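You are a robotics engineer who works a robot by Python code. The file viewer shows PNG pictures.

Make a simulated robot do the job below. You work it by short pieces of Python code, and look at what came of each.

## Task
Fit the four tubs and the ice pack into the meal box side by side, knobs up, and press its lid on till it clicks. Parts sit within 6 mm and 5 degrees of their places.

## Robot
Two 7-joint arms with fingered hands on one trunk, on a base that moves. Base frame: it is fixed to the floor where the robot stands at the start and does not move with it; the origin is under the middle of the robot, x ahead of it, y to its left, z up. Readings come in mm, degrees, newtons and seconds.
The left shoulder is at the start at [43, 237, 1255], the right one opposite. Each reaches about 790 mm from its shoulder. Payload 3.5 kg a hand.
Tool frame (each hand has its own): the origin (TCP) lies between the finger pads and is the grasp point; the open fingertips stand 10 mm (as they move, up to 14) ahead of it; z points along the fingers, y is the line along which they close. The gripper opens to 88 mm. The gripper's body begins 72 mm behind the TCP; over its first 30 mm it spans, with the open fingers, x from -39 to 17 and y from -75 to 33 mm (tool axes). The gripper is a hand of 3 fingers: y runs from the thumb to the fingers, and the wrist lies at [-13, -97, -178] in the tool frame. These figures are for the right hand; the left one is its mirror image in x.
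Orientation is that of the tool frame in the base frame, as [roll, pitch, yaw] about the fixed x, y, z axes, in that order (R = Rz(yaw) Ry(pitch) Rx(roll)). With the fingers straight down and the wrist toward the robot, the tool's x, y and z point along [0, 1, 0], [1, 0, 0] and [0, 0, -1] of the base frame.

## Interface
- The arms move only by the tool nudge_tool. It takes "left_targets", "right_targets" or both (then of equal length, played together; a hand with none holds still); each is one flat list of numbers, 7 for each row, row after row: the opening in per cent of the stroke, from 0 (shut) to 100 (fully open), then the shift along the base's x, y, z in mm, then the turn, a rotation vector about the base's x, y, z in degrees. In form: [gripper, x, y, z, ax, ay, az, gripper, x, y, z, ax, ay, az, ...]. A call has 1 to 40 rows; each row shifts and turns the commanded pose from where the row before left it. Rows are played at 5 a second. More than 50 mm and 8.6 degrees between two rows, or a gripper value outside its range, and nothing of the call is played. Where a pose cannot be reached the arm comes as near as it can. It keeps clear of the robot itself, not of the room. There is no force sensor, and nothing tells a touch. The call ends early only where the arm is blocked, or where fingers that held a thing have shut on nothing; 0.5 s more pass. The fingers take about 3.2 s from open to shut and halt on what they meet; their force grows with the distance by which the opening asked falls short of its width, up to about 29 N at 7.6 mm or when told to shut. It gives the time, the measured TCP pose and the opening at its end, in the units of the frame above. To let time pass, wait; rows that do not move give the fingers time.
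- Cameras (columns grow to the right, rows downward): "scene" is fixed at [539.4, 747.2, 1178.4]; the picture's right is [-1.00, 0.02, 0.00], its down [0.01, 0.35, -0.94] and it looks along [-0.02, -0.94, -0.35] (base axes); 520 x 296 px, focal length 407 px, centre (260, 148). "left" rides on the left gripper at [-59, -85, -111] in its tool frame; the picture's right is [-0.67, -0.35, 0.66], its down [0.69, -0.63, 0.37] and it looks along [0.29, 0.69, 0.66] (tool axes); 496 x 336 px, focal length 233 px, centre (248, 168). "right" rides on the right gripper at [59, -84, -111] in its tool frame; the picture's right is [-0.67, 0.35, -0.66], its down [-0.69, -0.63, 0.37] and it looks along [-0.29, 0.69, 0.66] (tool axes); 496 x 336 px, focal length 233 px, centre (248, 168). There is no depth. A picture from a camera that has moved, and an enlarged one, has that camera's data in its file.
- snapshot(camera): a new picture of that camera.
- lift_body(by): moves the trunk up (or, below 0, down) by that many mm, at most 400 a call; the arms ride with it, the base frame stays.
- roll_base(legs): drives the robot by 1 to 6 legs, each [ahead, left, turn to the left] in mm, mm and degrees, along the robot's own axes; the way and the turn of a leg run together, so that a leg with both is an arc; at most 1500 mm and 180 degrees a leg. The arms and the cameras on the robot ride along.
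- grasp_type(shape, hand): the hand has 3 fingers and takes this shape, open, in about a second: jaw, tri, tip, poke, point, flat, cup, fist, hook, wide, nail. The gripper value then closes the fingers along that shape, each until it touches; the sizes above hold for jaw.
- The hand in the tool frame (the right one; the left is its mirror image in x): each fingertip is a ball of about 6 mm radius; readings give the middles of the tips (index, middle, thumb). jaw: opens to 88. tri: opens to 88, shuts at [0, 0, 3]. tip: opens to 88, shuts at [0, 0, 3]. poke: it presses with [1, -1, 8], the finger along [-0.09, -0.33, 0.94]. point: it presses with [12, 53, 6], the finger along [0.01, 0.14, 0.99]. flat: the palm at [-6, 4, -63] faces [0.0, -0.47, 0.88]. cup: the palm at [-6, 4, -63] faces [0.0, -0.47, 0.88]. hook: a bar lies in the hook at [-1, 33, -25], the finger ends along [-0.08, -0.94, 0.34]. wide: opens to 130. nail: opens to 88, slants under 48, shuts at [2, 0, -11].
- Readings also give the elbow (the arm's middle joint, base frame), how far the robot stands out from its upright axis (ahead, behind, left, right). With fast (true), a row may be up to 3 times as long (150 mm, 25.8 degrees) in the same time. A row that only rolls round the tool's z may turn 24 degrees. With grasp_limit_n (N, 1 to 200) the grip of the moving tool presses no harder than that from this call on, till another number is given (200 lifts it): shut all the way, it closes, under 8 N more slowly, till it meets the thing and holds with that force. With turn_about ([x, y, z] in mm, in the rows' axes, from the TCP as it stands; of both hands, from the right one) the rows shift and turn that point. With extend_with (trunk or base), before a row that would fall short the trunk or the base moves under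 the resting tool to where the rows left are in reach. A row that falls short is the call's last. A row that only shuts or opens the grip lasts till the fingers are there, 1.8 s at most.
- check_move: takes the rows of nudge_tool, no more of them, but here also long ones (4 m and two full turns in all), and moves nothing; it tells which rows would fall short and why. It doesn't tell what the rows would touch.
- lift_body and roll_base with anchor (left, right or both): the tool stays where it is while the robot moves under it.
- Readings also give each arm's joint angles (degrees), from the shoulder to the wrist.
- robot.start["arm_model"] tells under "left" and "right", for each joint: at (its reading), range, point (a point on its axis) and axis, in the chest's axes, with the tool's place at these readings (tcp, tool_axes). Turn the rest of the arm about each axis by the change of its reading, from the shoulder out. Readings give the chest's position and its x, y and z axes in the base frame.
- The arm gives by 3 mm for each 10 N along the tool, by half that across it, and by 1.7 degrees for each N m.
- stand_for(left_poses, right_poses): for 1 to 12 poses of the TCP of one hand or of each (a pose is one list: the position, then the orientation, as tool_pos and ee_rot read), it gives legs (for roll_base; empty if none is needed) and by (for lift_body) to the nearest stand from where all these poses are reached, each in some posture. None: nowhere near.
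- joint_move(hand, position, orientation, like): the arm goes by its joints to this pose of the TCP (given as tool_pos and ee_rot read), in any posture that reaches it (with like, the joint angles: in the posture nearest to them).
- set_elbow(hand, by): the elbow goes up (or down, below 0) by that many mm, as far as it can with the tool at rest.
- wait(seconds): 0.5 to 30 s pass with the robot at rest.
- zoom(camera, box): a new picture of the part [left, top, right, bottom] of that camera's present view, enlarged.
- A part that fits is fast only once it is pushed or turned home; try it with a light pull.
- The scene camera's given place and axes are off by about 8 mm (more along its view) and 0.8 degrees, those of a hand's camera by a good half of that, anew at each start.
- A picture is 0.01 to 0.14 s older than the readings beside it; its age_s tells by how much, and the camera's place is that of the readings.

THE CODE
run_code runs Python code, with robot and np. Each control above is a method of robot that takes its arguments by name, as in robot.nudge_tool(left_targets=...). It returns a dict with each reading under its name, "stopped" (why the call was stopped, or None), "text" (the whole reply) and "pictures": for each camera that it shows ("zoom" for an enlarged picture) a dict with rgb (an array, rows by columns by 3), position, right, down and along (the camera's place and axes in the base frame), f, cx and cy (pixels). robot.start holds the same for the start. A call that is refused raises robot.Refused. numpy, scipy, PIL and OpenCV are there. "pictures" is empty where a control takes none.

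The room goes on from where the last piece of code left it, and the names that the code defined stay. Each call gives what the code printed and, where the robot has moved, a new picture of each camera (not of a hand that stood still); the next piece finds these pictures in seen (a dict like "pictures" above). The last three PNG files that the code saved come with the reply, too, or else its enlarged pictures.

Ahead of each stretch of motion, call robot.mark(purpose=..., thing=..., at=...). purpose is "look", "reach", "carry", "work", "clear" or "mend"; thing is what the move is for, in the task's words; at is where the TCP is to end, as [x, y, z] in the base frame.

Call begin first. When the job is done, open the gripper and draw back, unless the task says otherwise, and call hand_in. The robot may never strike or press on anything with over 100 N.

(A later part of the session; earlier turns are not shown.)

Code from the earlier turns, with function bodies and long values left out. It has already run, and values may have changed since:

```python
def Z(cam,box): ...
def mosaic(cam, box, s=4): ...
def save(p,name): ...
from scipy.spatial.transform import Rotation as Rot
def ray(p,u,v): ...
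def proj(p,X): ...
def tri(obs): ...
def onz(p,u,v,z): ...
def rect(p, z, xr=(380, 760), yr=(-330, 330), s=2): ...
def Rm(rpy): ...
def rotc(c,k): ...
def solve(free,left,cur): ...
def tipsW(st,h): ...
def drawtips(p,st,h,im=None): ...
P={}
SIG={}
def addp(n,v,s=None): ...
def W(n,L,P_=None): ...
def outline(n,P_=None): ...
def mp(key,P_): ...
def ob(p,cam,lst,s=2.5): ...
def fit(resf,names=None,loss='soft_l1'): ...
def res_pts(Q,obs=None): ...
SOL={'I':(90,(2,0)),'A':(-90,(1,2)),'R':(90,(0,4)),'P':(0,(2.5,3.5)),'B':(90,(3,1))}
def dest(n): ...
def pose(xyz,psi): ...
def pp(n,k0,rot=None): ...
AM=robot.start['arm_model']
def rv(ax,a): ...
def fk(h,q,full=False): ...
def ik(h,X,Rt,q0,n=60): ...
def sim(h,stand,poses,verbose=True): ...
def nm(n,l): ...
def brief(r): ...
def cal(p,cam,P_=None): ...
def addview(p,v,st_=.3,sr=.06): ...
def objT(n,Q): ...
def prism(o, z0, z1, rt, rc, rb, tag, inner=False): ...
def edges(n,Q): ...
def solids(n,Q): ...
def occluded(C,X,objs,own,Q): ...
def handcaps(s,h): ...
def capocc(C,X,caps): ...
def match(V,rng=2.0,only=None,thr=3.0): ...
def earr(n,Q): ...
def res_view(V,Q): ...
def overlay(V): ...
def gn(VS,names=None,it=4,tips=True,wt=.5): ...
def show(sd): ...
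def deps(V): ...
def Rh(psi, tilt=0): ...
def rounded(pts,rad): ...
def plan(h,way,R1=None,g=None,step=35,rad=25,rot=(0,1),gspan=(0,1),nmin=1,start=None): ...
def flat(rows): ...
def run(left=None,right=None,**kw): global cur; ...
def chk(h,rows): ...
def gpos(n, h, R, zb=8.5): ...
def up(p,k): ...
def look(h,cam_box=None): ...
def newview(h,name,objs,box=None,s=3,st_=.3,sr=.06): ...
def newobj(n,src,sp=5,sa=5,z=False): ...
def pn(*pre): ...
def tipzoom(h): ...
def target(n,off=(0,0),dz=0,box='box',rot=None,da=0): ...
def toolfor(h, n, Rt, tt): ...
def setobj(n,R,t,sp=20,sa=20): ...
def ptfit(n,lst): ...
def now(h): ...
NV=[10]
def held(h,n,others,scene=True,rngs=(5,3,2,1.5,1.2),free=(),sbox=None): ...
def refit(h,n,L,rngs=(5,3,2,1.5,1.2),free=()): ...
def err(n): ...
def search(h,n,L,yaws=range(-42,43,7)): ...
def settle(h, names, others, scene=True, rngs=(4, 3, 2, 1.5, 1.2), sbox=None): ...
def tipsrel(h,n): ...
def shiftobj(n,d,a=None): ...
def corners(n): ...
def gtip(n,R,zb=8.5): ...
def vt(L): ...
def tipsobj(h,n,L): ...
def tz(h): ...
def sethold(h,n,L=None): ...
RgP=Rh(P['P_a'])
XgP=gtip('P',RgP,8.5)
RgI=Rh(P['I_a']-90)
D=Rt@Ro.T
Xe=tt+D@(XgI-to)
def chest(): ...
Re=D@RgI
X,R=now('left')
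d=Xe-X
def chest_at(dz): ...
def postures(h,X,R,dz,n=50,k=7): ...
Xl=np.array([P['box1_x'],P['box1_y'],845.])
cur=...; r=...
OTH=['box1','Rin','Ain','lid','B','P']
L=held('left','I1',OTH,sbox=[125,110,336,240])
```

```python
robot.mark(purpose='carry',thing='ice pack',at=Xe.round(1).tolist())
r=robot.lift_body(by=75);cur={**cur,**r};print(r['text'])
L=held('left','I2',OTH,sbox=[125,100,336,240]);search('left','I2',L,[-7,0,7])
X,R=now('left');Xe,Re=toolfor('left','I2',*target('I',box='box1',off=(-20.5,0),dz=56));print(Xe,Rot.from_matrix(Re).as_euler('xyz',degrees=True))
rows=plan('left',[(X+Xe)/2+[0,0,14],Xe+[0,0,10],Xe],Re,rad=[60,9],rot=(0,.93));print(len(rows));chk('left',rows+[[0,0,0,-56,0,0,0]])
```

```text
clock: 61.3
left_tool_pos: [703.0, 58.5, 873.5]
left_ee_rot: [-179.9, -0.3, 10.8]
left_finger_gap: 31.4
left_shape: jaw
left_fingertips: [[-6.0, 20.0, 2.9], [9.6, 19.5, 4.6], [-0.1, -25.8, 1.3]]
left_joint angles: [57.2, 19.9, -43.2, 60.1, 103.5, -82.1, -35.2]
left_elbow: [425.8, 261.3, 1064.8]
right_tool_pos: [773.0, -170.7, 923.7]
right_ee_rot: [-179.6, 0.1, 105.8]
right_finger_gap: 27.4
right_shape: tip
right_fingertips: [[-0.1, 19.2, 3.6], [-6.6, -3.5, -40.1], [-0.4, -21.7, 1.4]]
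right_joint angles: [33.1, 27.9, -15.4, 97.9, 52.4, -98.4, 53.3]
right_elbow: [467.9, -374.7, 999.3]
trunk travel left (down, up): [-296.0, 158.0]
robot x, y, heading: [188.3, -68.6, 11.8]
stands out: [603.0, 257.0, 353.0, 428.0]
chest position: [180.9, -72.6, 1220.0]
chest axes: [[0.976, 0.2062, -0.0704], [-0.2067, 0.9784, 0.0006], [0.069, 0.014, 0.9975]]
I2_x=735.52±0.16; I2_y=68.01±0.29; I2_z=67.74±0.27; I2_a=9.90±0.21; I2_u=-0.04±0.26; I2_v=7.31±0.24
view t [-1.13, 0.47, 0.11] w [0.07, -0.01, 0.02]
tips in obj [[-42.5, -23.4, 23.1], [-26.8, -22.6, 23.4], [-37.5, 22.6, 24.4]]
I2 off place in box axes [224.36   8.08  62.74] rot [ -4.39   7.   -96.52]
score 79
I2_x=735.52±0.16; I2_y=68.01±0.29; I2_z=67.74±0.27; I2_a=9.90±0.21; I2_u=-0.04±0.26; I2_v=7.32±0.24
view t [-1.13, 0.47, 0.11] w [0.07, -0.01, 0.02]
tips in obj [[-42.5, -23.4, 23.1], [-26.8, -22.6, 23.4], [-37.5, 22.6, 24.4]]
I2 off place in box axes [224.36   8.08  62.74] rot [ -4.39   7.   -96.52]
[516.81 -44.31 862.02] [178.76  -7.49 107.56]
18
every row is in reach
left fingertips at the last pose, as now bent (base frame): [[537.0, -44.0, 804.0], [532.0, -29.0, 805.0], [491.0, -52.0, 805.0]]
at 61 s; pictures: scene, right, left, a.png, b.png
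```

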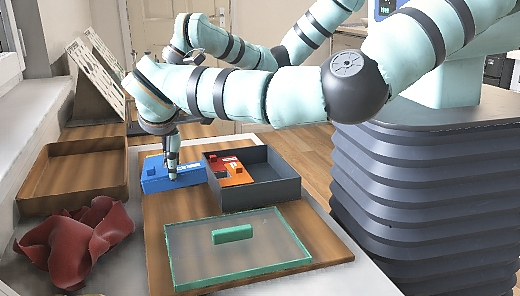

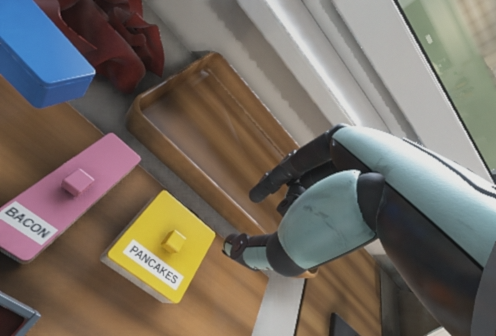

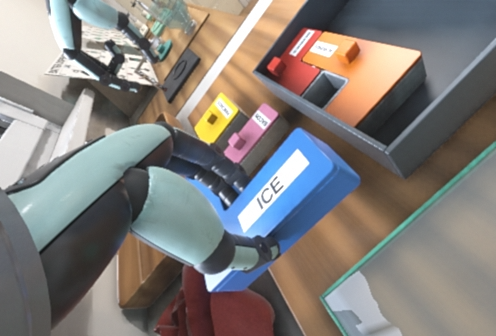

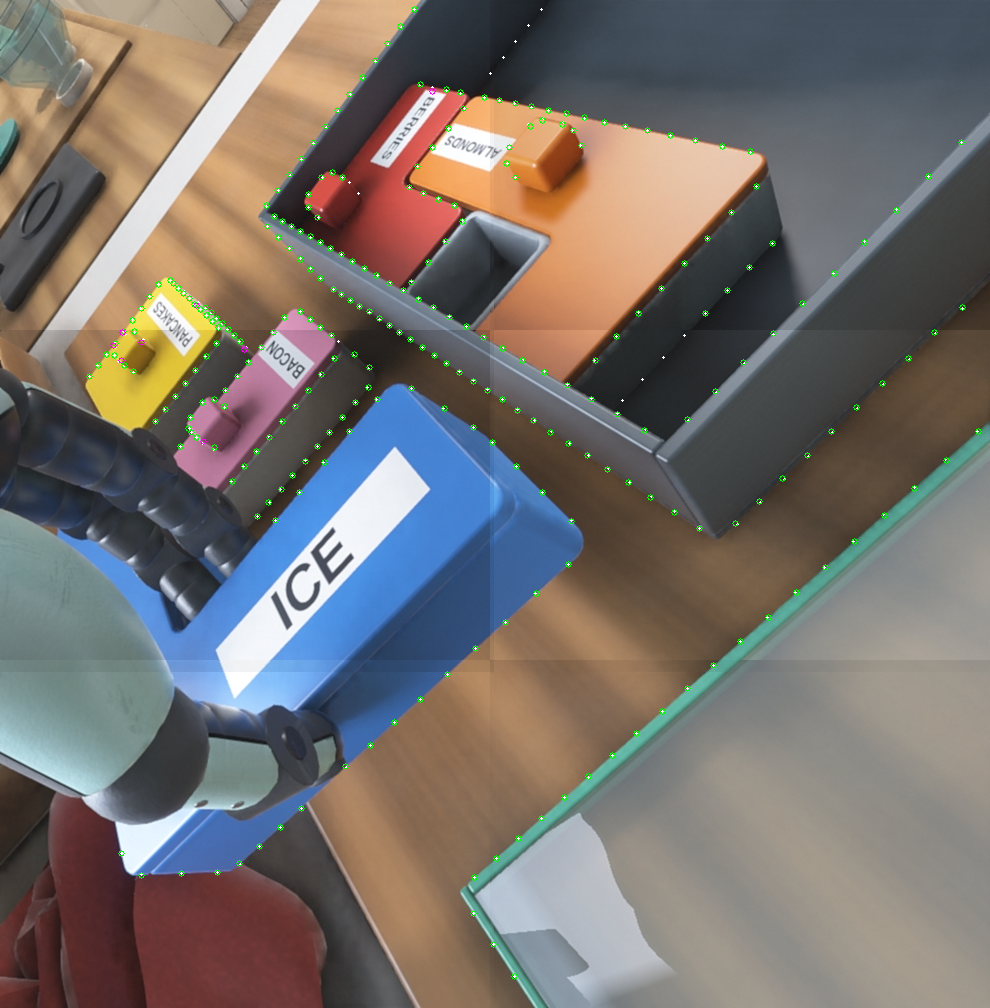

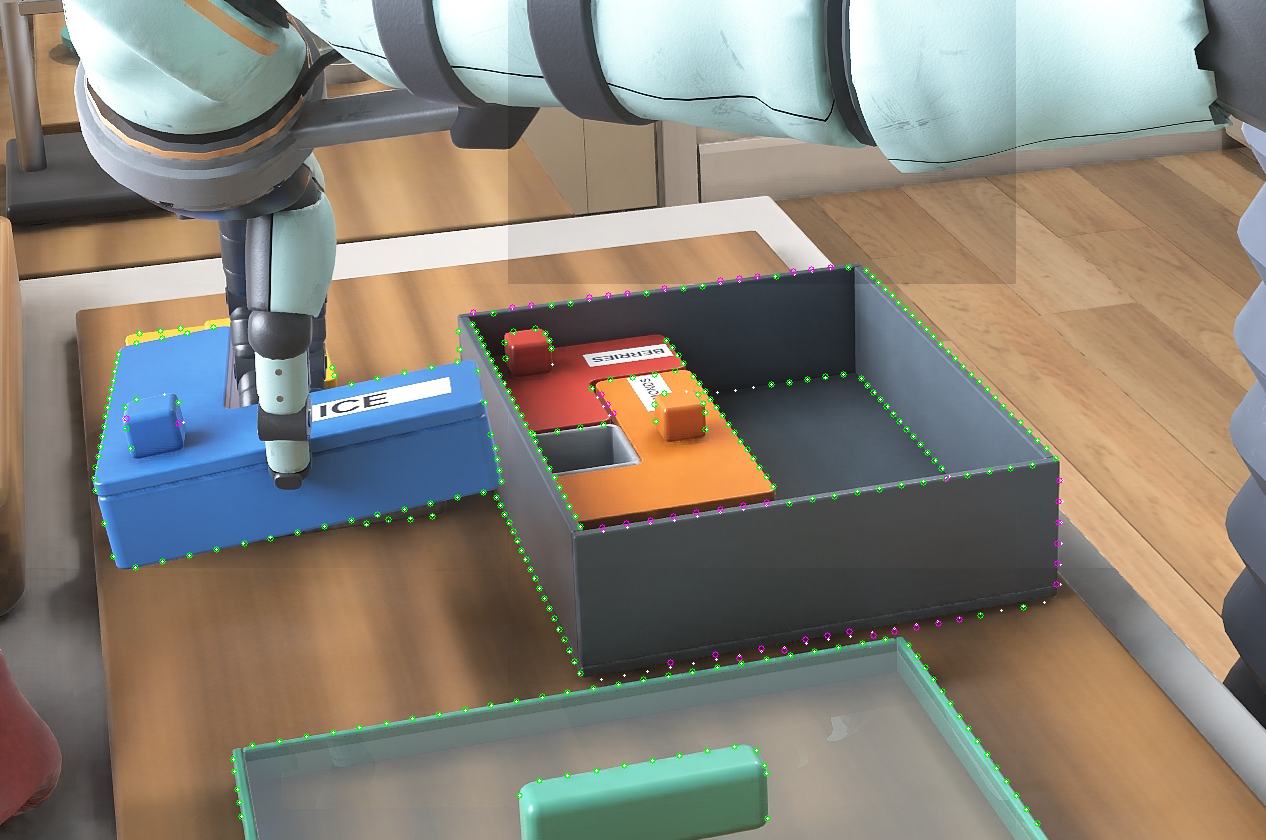

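```python
Xe,Re=toolfor('left','I2',*target('I',box='box1',off=(-20.5,0),dz=58))
rows=plan('left',[X+[-25,-12,14],Xe+[0,0,20],Xe],Re,rad=[25,18],rot=(0,.93));chk('left',rows)
r=run(left=rows)
L=held('left','I3',OTH,sbox=[140,100,336,240]);search('left','I3',L,[-7,0,7]);print(corners('I3').round(1).tolist())
```

```text
every row is in reach
left fingertips at the last pose, as now bent (base frame): [[537.0, -44.0, 862.0], [533.0, -30.0, 863.0], [491.0, -52.0, 863.0]]
stopped None t 65.1 chest [181.9, -72.2, 1220.3]
left [517.3, -44.8, 864.9] [178.7, -7.3, 107.7] 31.2 [[-5.1, 20.2, 2.9], [9.6, 19.5, 4.6], [-0.1, -25.8, 1.3]] [24.8, -1.8, -60.9, 106.7, 32.6, -142.6, 117.4] [291.5, 153.3, 943.7]
I3_x=502.50±0.16; I3_y=-7.09±0.28; I3_z=64.39±0.21; I3_a=107.21±0.19; I3_u=-0.29±0.20; I3_v=-0.43±0.26
view t [-1.62, 0.95, 0.98] w [0.19, -0.03, 0.08]
tips in obj [[-45.1, -23.7, 21.7], [-30.3, -22.9, 22.0], [-40.6, 22.3, 23.2]]
I3 off place in box axes [-20.4    2.54  59.39] rot [-0.4  -0.33  0.65]
score 81
I3_x=502.50±0.16; I3_y=-7.08±0.28; I3_z=64.40±0.21; I3_a=107.21±0.19; I3_u=-0.29±0.20; I3_v=-0.43±0.26
view t [-1.63, 0.96, 0.99] w [0.19, -0.03, 0.08]
tips in obj [[-45.1, -23.7, 21.7], [-30.3, -22.9, 22.0], [-40.6, 22.3, 23.2]]
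I3 off place in box axes [-20.4    2.54  59.4 ] rot [-0.4  -0.33  0.65]
[[-59.6, 101.3, 64.2], [-58.3, -16.7, 65.0], [-20.3, -16.2, 65.2], [-21.2, 63.8, 64.6], [58.8, 64.7, 65.1], [58.4, 102.7, 64.8]]
at 65 s; pictures: scene, left, a.png, b.png
```

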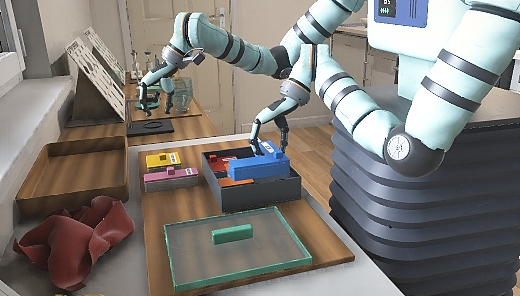

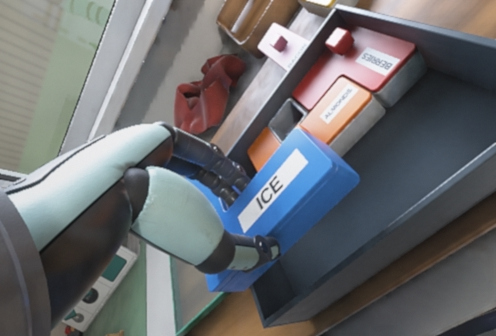

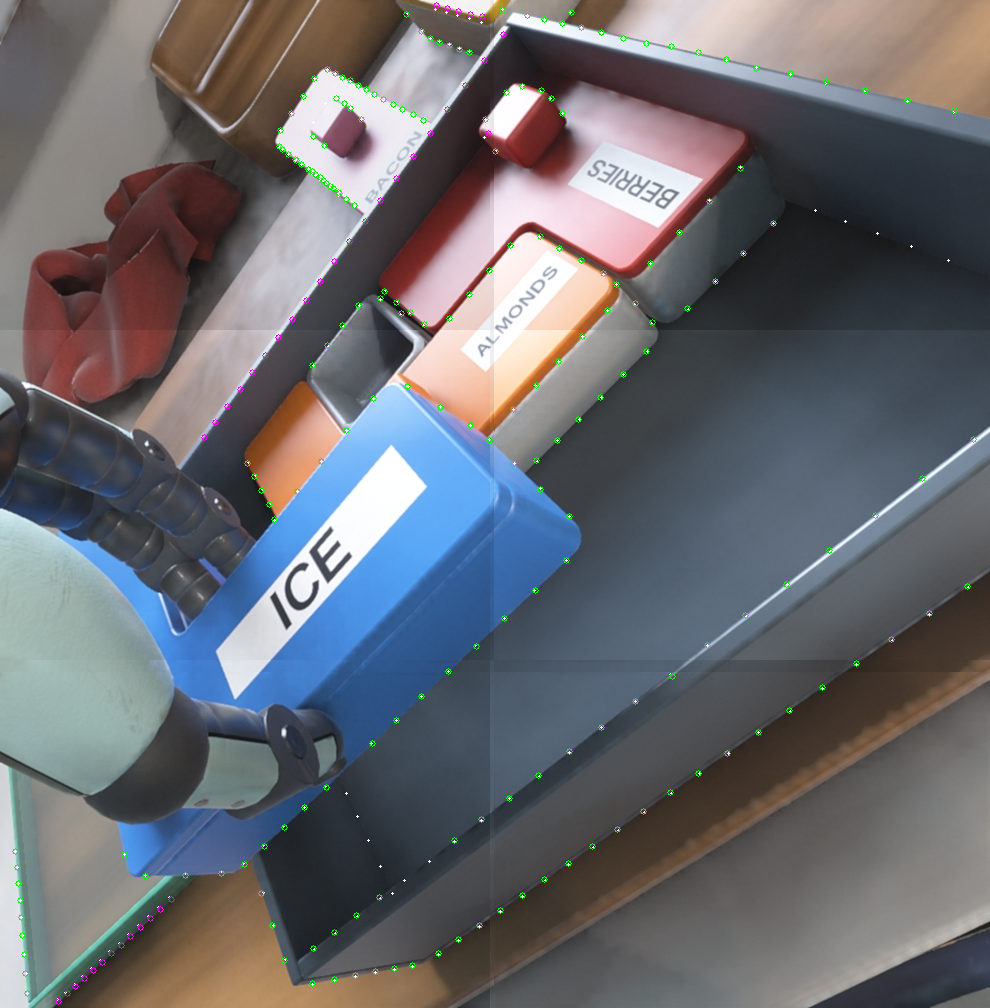

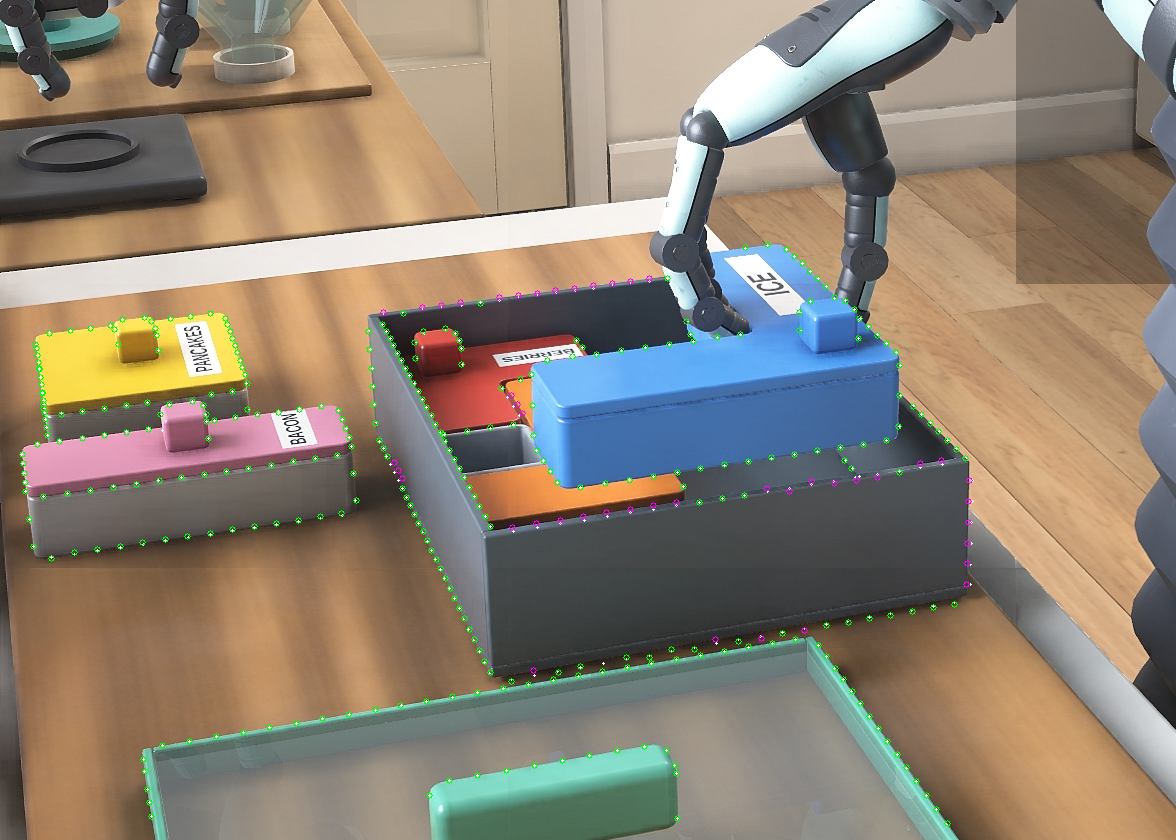

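```python
Xe,Re=toolfor('left','I3',*target('I',box='box1',off=(-22,-1.3),dz=36))
r=run(left=plan('left',[Xe+[0,0,19],Xe],Re,step=7,rad=4,rot=(0,.35)))
L=held('left','I4',OTH,sbox=[170,110,336,240],free=['box1'],rngs=(3,2,1.5,1.2));print(corners('I4').round(1).tolist());print(corners('Ain').round(1).tolist())
```

```text
stopped None t 66.5 chest [181.7, -72.4, 1220.3]
left [516.5, -49.1, 842.2] [179.1, -8.0, 107.2] 31.2 [[-5.1, 20.2, 2.9], [9.6, 19.5, 4.6], [-0.1, -25.8, 1.3]] [28.1, 0.4, -65.0, 102.9, 35.2, -139.2, 121.7] [307.3, 163.6, 947.8]
box1_x=565.45±0.11; box1_y=-76.91±0.28; box1_a=16.52±0.07; I4_x=501.61±0.18; I4_y=-11.38±0.28; I4_z=40.79±0.28; I4_a=106.61±0.20; I4_u=0.07±0.24; I4_v=0.18±0.34
view t [-0.94, 0.29, 0.36] w [0.16, 0.02, 0.0]
tips in obj [[-44.2, -23.4, 22.9], [-29.5, -22.6, 23.2], [-39.9, 22.7, 24.3]]
I4 off place in box axes [-22.57   0.98  35.79] rot [0.11 0.15 0.09]
[[-61.6, 99.9, 40.9], [-61.4, -18.1, 40.6], [-23.4, -18.0, 40.5], [-23.5, 62.0, 40.7], [56.5, 62.1, 40.5], [56.4, 100.1, 40.6]]
[[40.1, -58.1, 5.5], [40.4, 21.9, 5.5], [80.4, 21.7, 5.5], [80.5, 59.7, 5.5], [2.5, 60.0, 5.5], [2.1, -58.0, 5.5]]
at 67 s; pictures: scene, left, a.png, b.png
```

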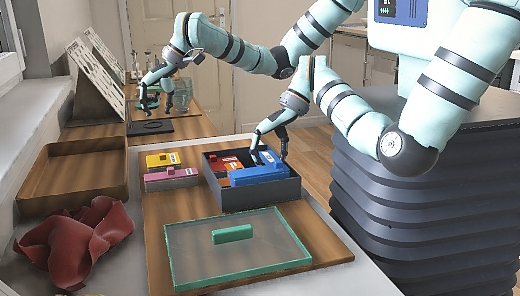

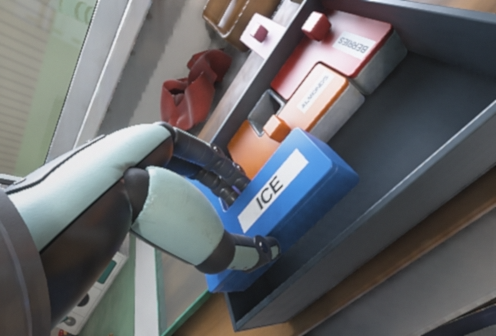

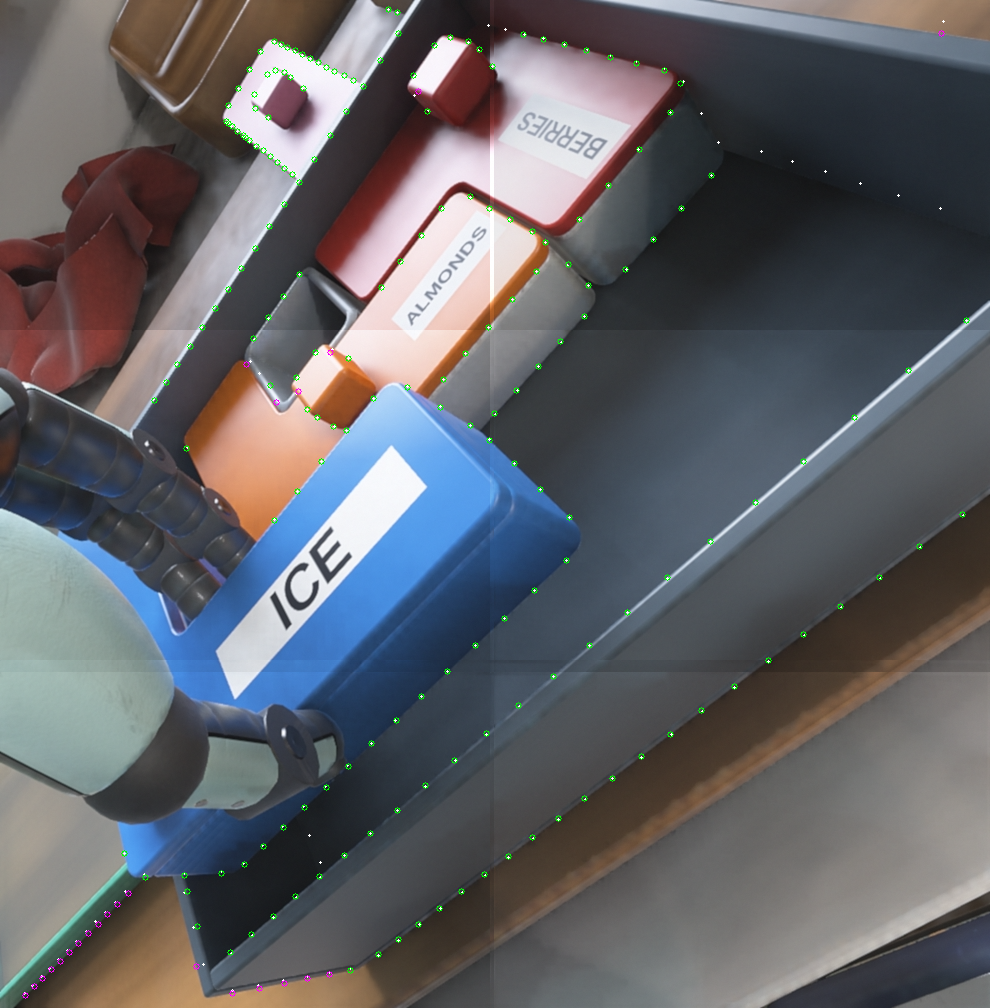

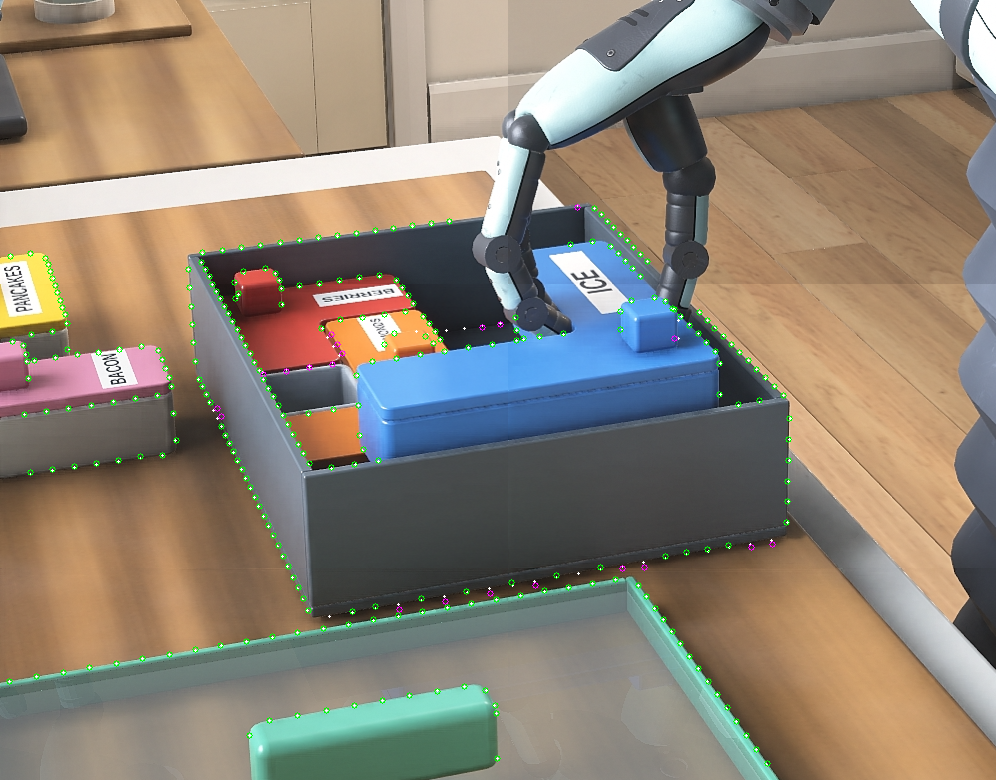

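```python
P['box1_x'],P['box1_y'],P['box1_a']=564.8,-74.8,16.57
KEEP=[L[0]]
Xe,Re=toolfor('left','I4',*target('I',box='box1',off=(-22,-.5),dz=0))
print(Xe-now('left')[0])
r=run(left=plan('left',[Xe],None,step=9))
L=held('left','I5',OTH,sbox=[170,110,336,240],rngs=(3,2,1.5,1.2));print(corners('I5').round(1).tolist());KEEP.append(L[0])
```

```text
[  0.16   0.82 -35.71]
stopped None t 68.1 chest [181.8, -72.3, 1220.4]
left [516.7, -48.1, 806.0] [179.1, -8.0, 107.2] 31.2 [[-5.1, 20.2, 2.9], [9.6, 19.5, 4.6], [-0.1, -25.8, 1.3]] [29.4, 2.5, -68.9, 98.2, 32.3, -130.7, 122.2] [311.5, 173.9, 950.7]
I5_x=501.84±0.37; I5_y=-10.46±0.34; I5_z=5.98±0.37; I5_a=106.17±0.37; I5_u=0.23±0.30; I5_v=0.25±0.44
view t [-0.94, 1.48, 0.98] w [0.12, -0.05, 0.12]
tips in obj [[-44.7, -23.2, 21.8], [-29.9, -22.2, 22.0], [-40.7, 22.9, 23.2]]
I5 off place in box axes [-21.99  -0.38   0.98] rot [ 0.29  0.17 -0.4 ]
[[-60.9, 98.8, 6.1], [-61.7, -19.2, 5.5], [-23.7, -19.5, 5.4], [-23.1, 60.5, 5.8], [56.9, 59.9, 5.6], [57.1, 97.9, 5.8]]
at 68 s; pictures: scene, left, a.png, b.png
```

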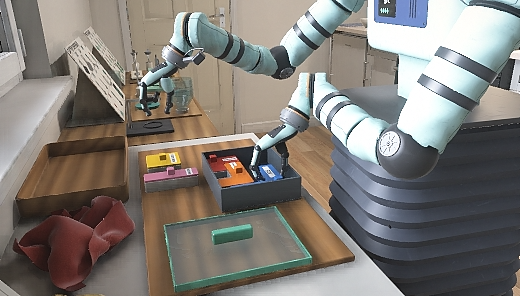

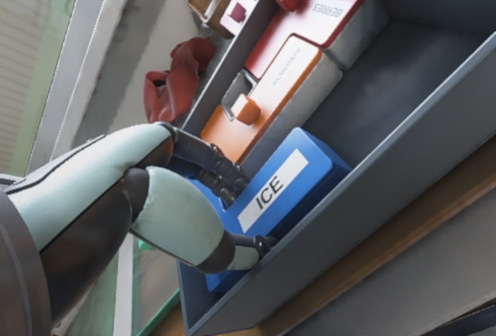

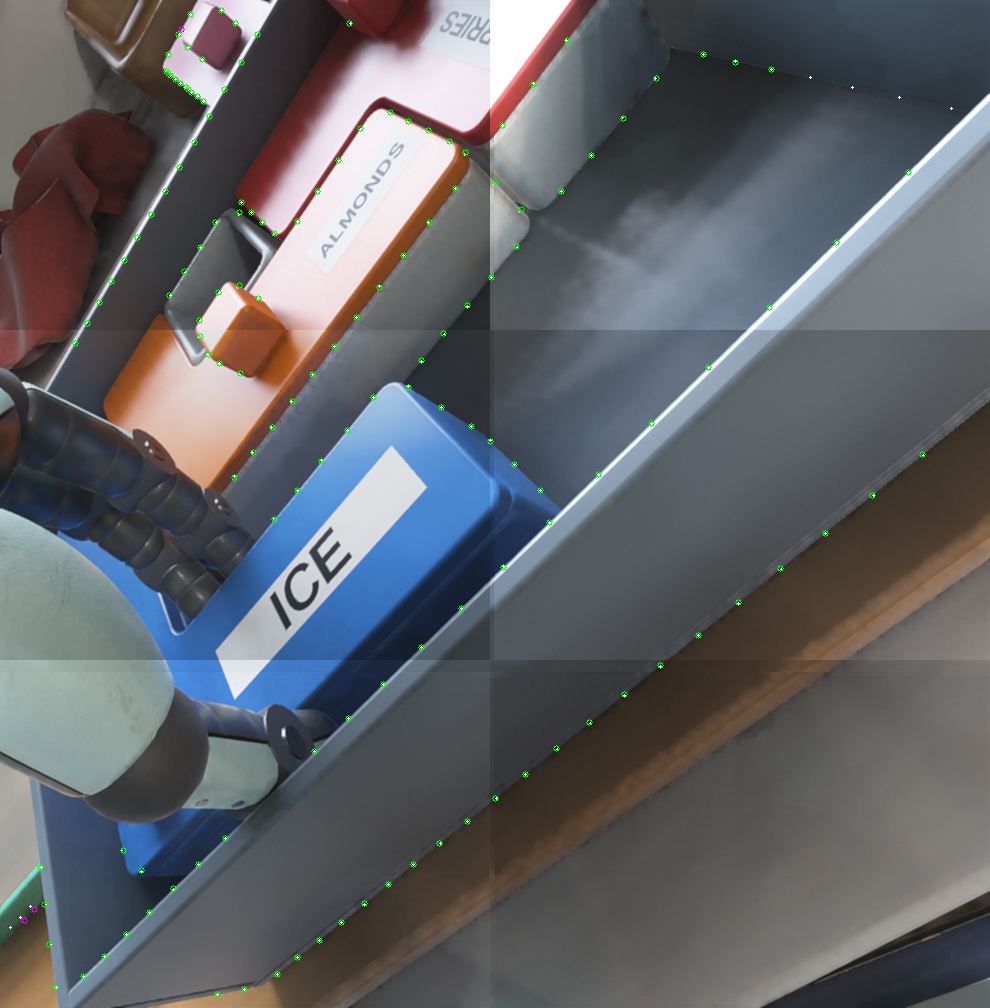

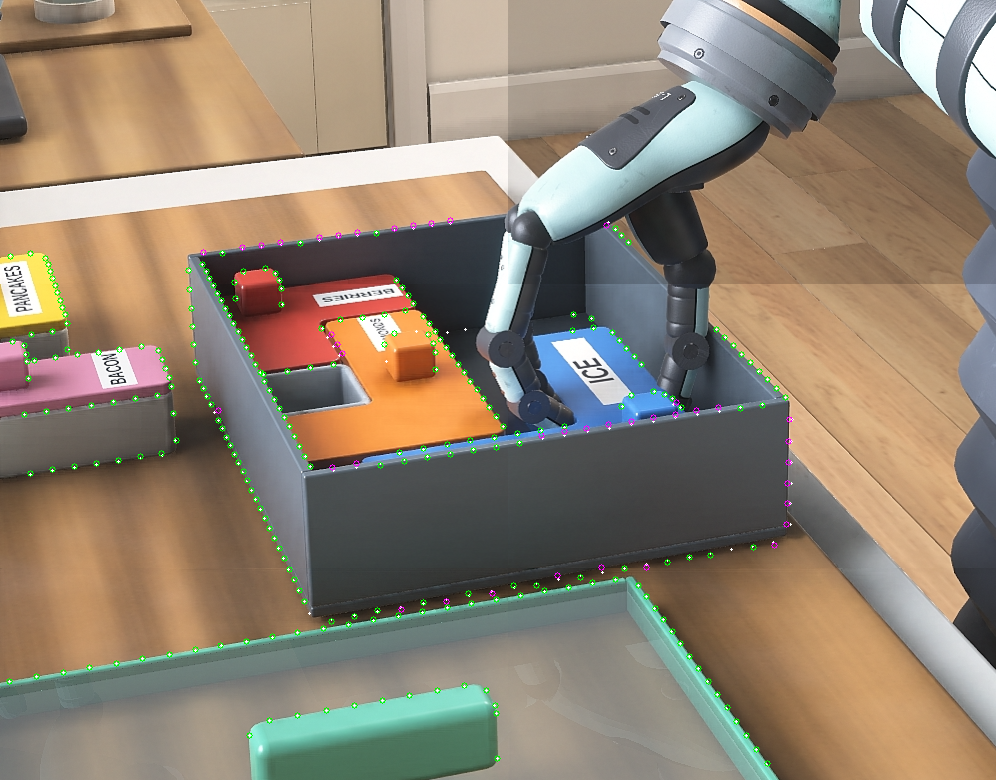

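```python
Rb,tb=objT('box1',P);X,R=now('left')
def rows_from(poses,g,start):
    X0,R0_=start;out=[]
    for i,(X1,R1) in enumerate(poses):
        out.append([g[i] if hasattr(g,'__len__') else g,*(X1-X0),*(Rot.from_matrix(R1@R0_.T).as_rotvec()*180/np.pi)]);X0,R0_=X1,R1
    return out
X1=X+Rb@[0,1.2,-.7];X2=X1+Rb@[-2,0,0]
th=np.array([0,-27,2.]);T0=X2+R@th
poses=[(X1,R),(X2,R),(X2,R)]
for adv,dz,ang in [(0,3,1),(2,4,6),(4.5,4,12),(8,4,17),(16,4,17),(23,4,17),(26,4,17)]:
    Rn=rv(Rb[:,1],np.radians(-ang))@R;poses.append((T0+Rb@[adv,0,dz]-Rn@th,Rn))
rows=rows_from(poses,[0]+[47]*9,(X,R));chk('left',rows)
for Xp,Rp in poses: print(((Xp+np.array([[-5,27,3],[9,27,3],th])@Rp.T-tb)@Rb).round(1).tolist())
```

```text
every row is in reach
left fingertips at the last pose, as now bent (base frame): [[557.0, -39.0, 820.0], [553.0, -26.0, 821.0], [514.0, -47.0, 807.0]]
[[-12.3, 36.0, 26.8], [-12.4, 49.9, 28.7], [-66.3, 40.4, 27.6]]
[[-14.3, 36.0, 26.8], [-14.4, 49.9, 28.7], [-68.3, 40.4, 27.6]]
[[-14.3, 36.0, 26.8], [-14.4, 49.9, 28.7], [-68.3, 40.4, 27.6]]
[[-14.3, 36.0, 30.7], [-14.5, 49.9, 32.7], [-68.3, 40.4, 30.6]]
[[-12.5, 36.0, 36.4], [-12.9, 49.9, 38.3], [-66.3, 40.4, 31.6]]
[[-10.8, 36.0, 42.0], [-11.3, 49.9, 43.9], [-63.8, 40.4, 31.6]]
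[[-8.4, 36.0, 46.6], [-9.1, 49.9, 48.4], [-60.3, 40.4, 31.6]]
[[-0.4, 36.0, 46.6], [-1.1, 49.9, 48.4], [-52.3, 40.4, 31.6]]
[[6.6, 36.0, 46.6], [5.9, 49.9, 48.4], [-45.3, 40.4, 31.6]]
[[9.6, 36.0, 46.6], [8.9, 49.9, 48.4], [-42.3, 40.4, 31.6]]
at 68 s; pictures: scene
```

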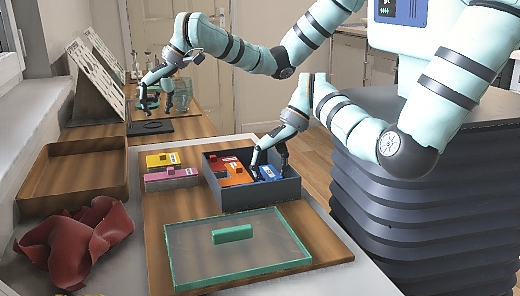

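```python
poses=[(X1,R),(X2,R),(X2,R)]
for adv,dz,ang in [(0,2,2),(2,2,7),(4.5,2,13),(8,1.5,18),(15,1.5,18),(20,1.5,18)]:
    Rn=rv(Rb[:,1],np.radians(-ang))@R;poses.append((T0+Rb@[adv,0,dz]-Rn@th,Rn))
rows=rows_from(poses,[0]+[47]*8,(X,R))
robot.mark(purpose='work',thing='ice pack',at=(poses[-1][0]+Rb@[5,0,0]).round(1).tolist())
r=run(left=rows)
newobj('Iin','I5');addp('Iin_z',5.5,1);shiftobj('Iin',(18,1))
L=settle('left',['Iin'],OTH,sbox=[170,110,336,240],rngs=(5,4,3,2,1.5,1.2));print(corners('Iin').round(1).tolist(),vt(L));T=tipsrel('left','Iin');KEEP.append(L[0])
```

```text
stopped None t 70.3 chest [181.5, -72.3, 1220.7]
left [531.4, -43.1, 814.1] [161.0, -7.2, 109.2] 44.0 [[-4.7, 24.6, 2.9], [8.5, 24.7, 4.3], [0.2, -34.1, 2.4]] [32.5, 4.3, -79.4, 96.5, 18.6, -130.5, 131.8] [322.1, 185.4, 955.0]
Iin_x=513.57±0.55; Iin_y=-6.93±0.43; Iin_a=107.56±0.58
Iin off place in box axes [-9.75 -0.33  0.5 ] rot [0.   0.   0.99]
[[-49.1, 98.3, 5.5], [-47.0, -19.6, 5.5], [-9.0, -19.0, 5.5], [-10.4, 61.0, 5.5], [69.6, 62.4, 5.5], [68.9, 100.4, 5.5]] [2.95 1.35 0.7 ]
tips rel Iin in box axes [[30.3, -44.1, 38.8], [30.2, -30.8, 39.2], [-25.7, -39.5, 21.0]]
at 70 s; pictures: scene, left, a.png, b.png
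```

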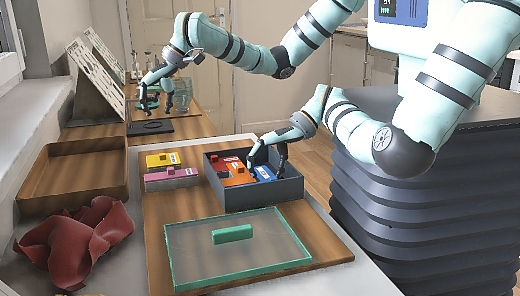

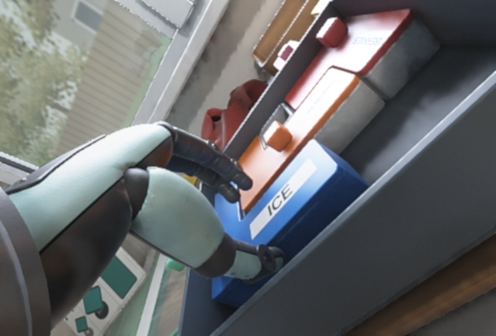

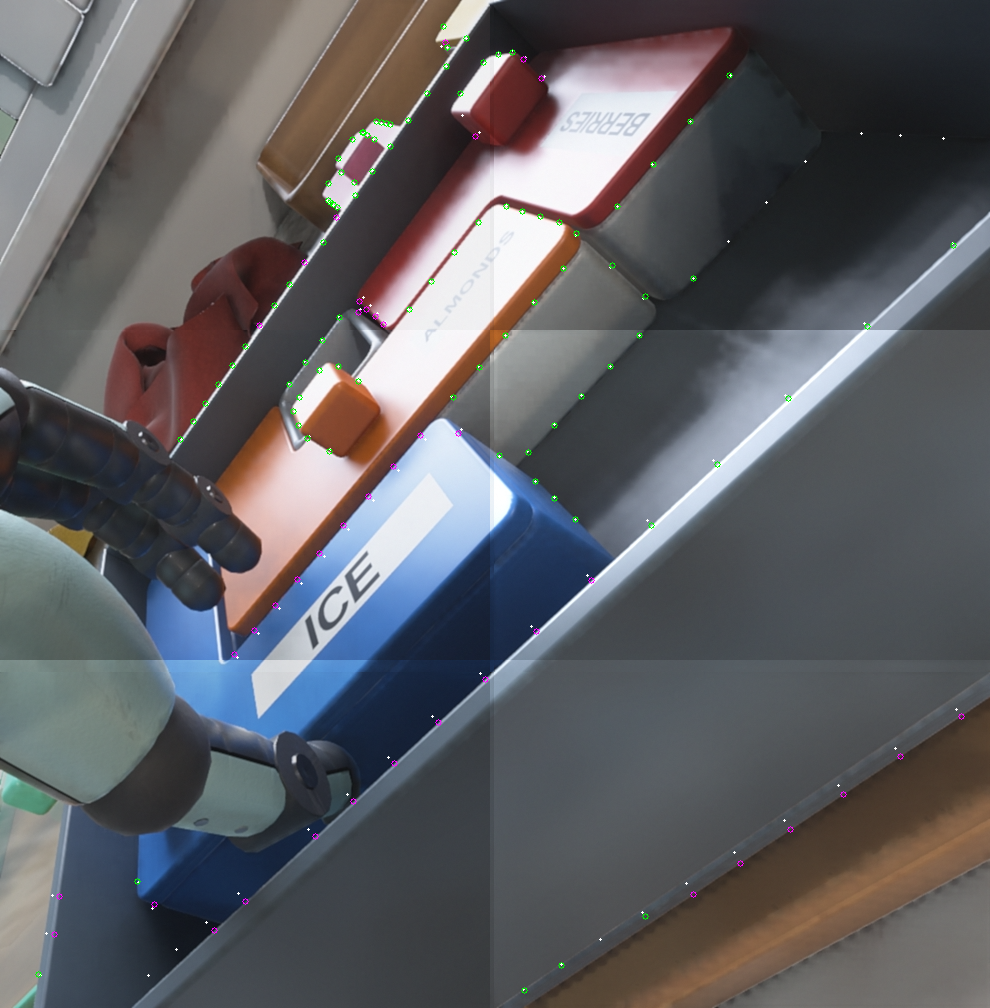

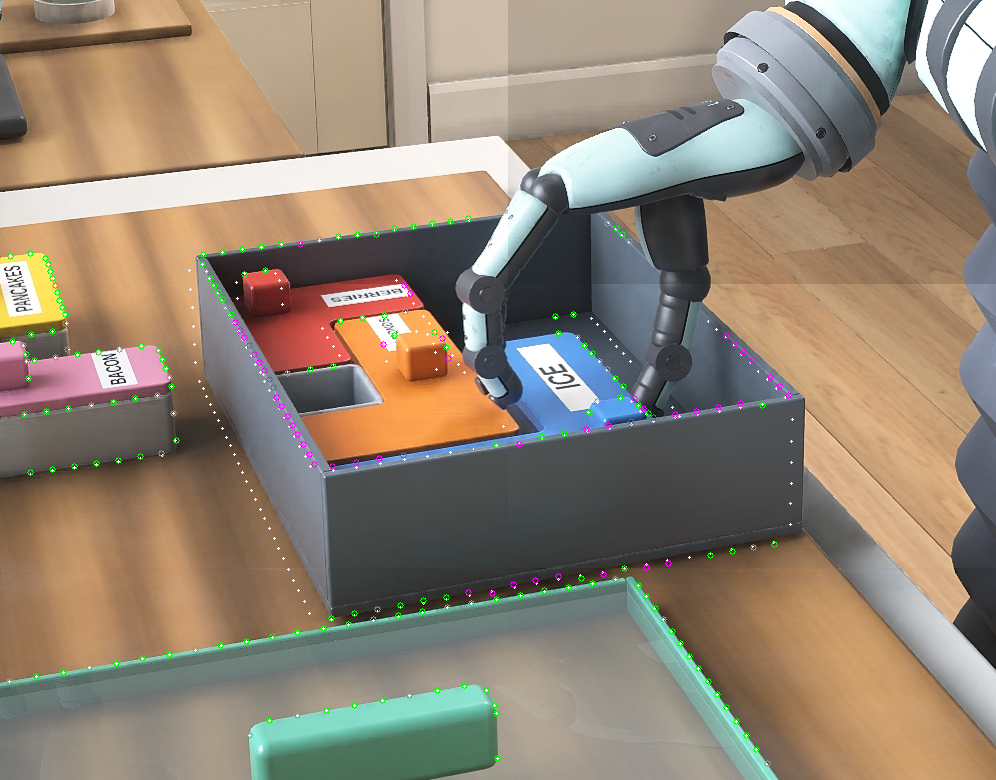

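```python
_objT0=objT
CHILD=set()
def objT(n,Q):
    R,t=_objT0(n,Q)
    if n in CHILD:
        Rb,tb=_objT0('box1',Q);return Rb@R,Rb@t+[tb[0],tb[1],0]
    return R,t
_deps0=deps
def deps(V): return list(dict.fromkeys(_deps0(V)+['box1_x','box1_y','box1_a']))
def adopt(n):
    Rb,tb=objT('box1',P);R,t=objT(n,P);l=Rb.T@(t-tb)
    addp(n+'_x',l[0],3);addp(n+'_y',l[1],3);addp(n+'_a',P[n+'_a']-P['box1_a'],3);CHILD.add(n)
for n in ('Rin','Ain','Iin'): adopt(n)
def regroup(L,names,rngs=(4,3,2,1.5,1.2),reset=True):
    v=L[0]['p'].get('vid','none')
    if reset:
        for k in pn(v): P[k]=0
    for n in names:
        for k in 'xya': SIG[f'{n}_{k}']=(P[f'{n}_{k}'],5)
    for rng in rngs:
        for V in L: match(V,rng)
        sd=gn(L,[f'{n}_{k}' for n in names for k in 'xya']+pn(v),tips=False,it=3)
    show(sd)
    for n in names:
        if n[0] in SOL: err(n)
    for V,f in zip(L,('a.png','b.png')): save(overlay(V),f)
P['box1_x']-=4;P['box1_y']-=1;P['box1_a']+=.5;P['Iin_x']+=5
regroup(L,['box1','Iin']);print(corners('Iin').round(1).tolist(),vt(L));T=tipsrel('left','Iin')
```

```text
box1_x=560.84±0.10; box1_y=-76.82±0.21; box1_a=17.49±0.07; Iin_x=-25.45±0.40; Iin_y=80.57±0.31; Iin_a=90.85±0.39
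Iin off place in box axes [-5.45  0.57  0.5 ] rot [0.   0.   0.85]
[[-44.7, 99.3, 5.5], [-43.0, -18.7, 5.5], [-5.0, -18.1, 5.5], [-6.2, 61.9, 5.5], [73.8, 63.0, 5.5], [73.3, 101.0, 5.5]] [0.23 0.14 0.26]
tips rel Iin in box axes [[30.9, -44.3, 38.8], [31.1, -31.0, 39.2], [-24.9, -38.8, 21.0]]
at 70 s; pictures: a.png, b.png
```

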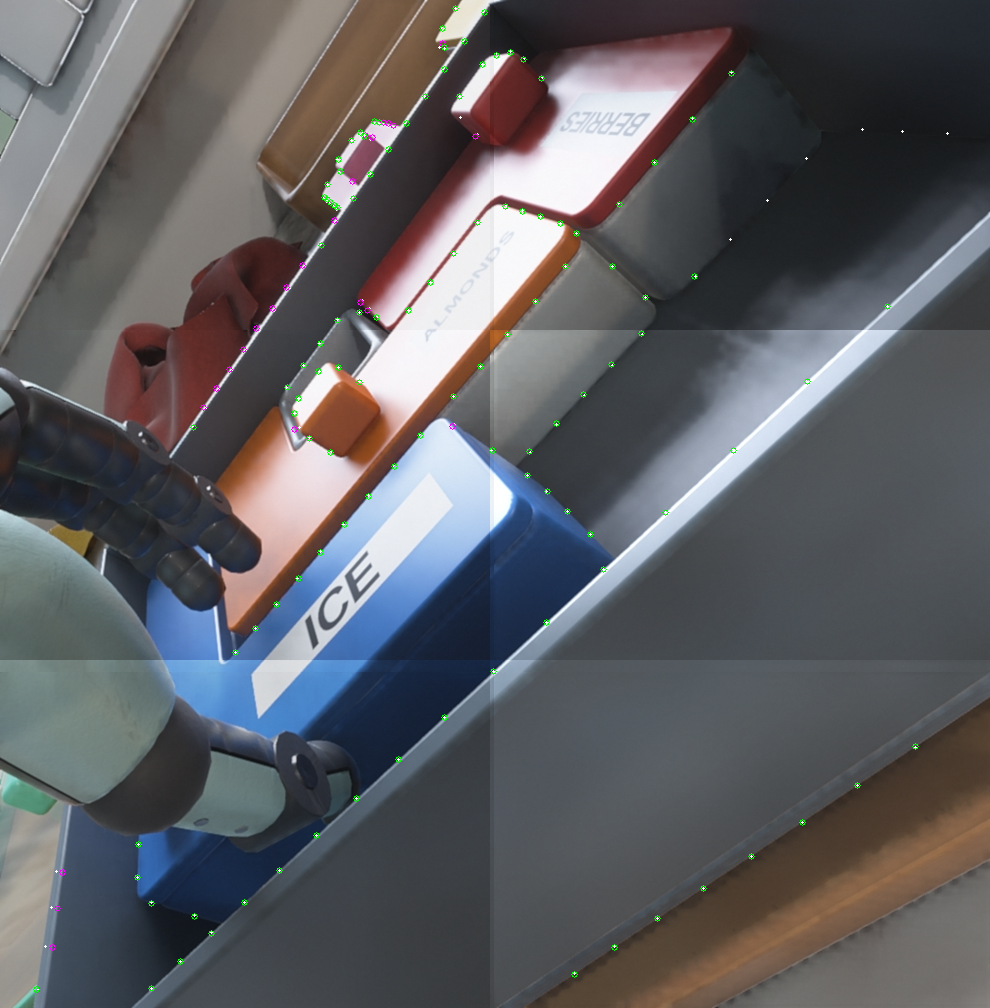

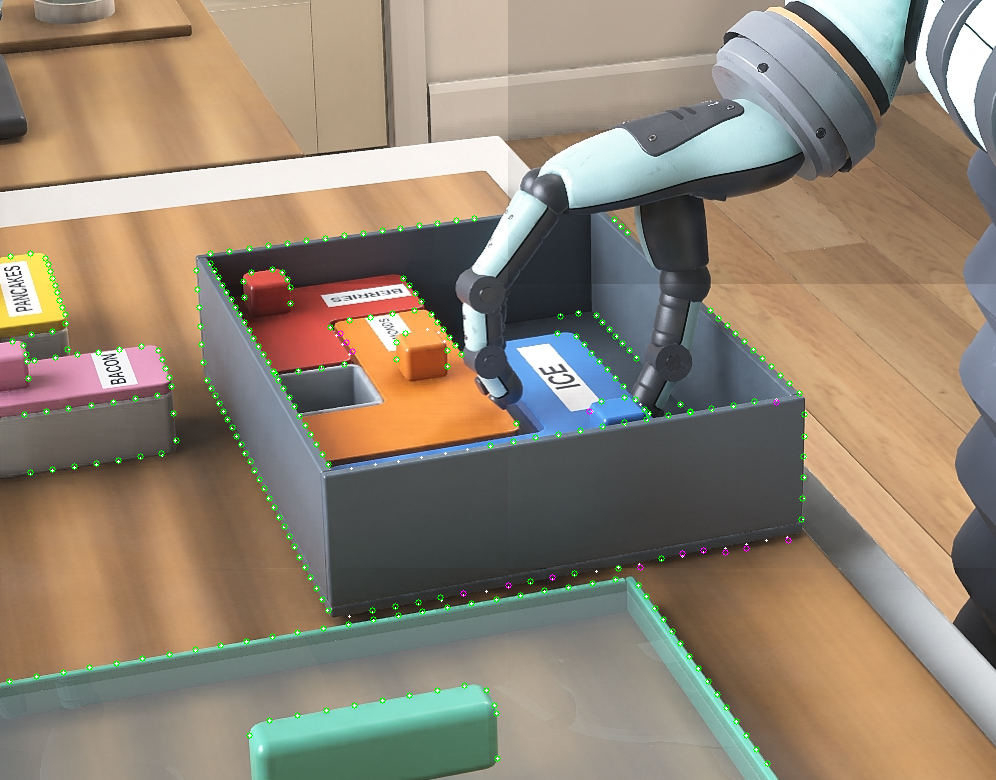

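```python
Rb,tb=objT('box1',P);X,R=now('left')
r=run(left=plan('left',[X+Rb@[7.8,.3,0]],step=4))
P['Iin_x']+=7
def views(hs,objs,scene=True,sbox=(170,110,336,240)):
    L=[]
    for h in hs: NV[0]+=1;L.append(newview(h,f'v{NV[0]}',objs,st_=.8,sr=.1))
    if scene: L.append(dict(p=mosaic('scene',list(sbox),6),cam='scene',objs=list(objs),caps=handcaps(cur,'right')+handcaps(cur,'left')))
    return L
OTH=['box1','Rin','Ain','Iin','lid','B','P']
L=views(['left'],OTH);regroup(L,['box1','Iin'],(2.5,2,1.5,1.2));print(corners('Iin').round(1).tolist(),vt(L));T=tipsrel('left','Iin')
```

```text
stopped None t 71.3 chest [181.7, -72.7, 1221.3]
left [536.2, -40.6, 815.2] [161.1, -7.4, 109.4] 43.4 [[-4.7, 24.6, 2.9], [8.5, 24.7, 4.3], [0.0, -31.9, 3.1]] [33.3, 4.6, -78.8, 96.1, 18.9, -129.5, 131.1] [326.2, 185.2, 957.6]
box1_x=561.26±0.10; box1_y=-76.54±0.21; box1_a=17.32±0.07; Iin_x=-19.10±0.36; Iin_y=80.20±0.28; Iin_a=90.94±0.33
Iin off place in box axes [0.9 0.2 0.5] rot [0.   0.   0.94]
[[-38.4, 98.9, 5.5], [-36.5, -19.1, 5.5], [1.5, -18.5, 5.5], [0.2, 61.5, 5.5], [80.2, 62.8, 5.5], [79.6, 100.8, 5.5]] [-0.43  0.1   0.82]
tips rel Iin in box axes [[30.6, -43.1, 39.1], [30.6, -29.8, 39.5], [-23.1, -38.0, 21.4]]
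at 71 s; pictures: scene, left, a.png, b.png
```

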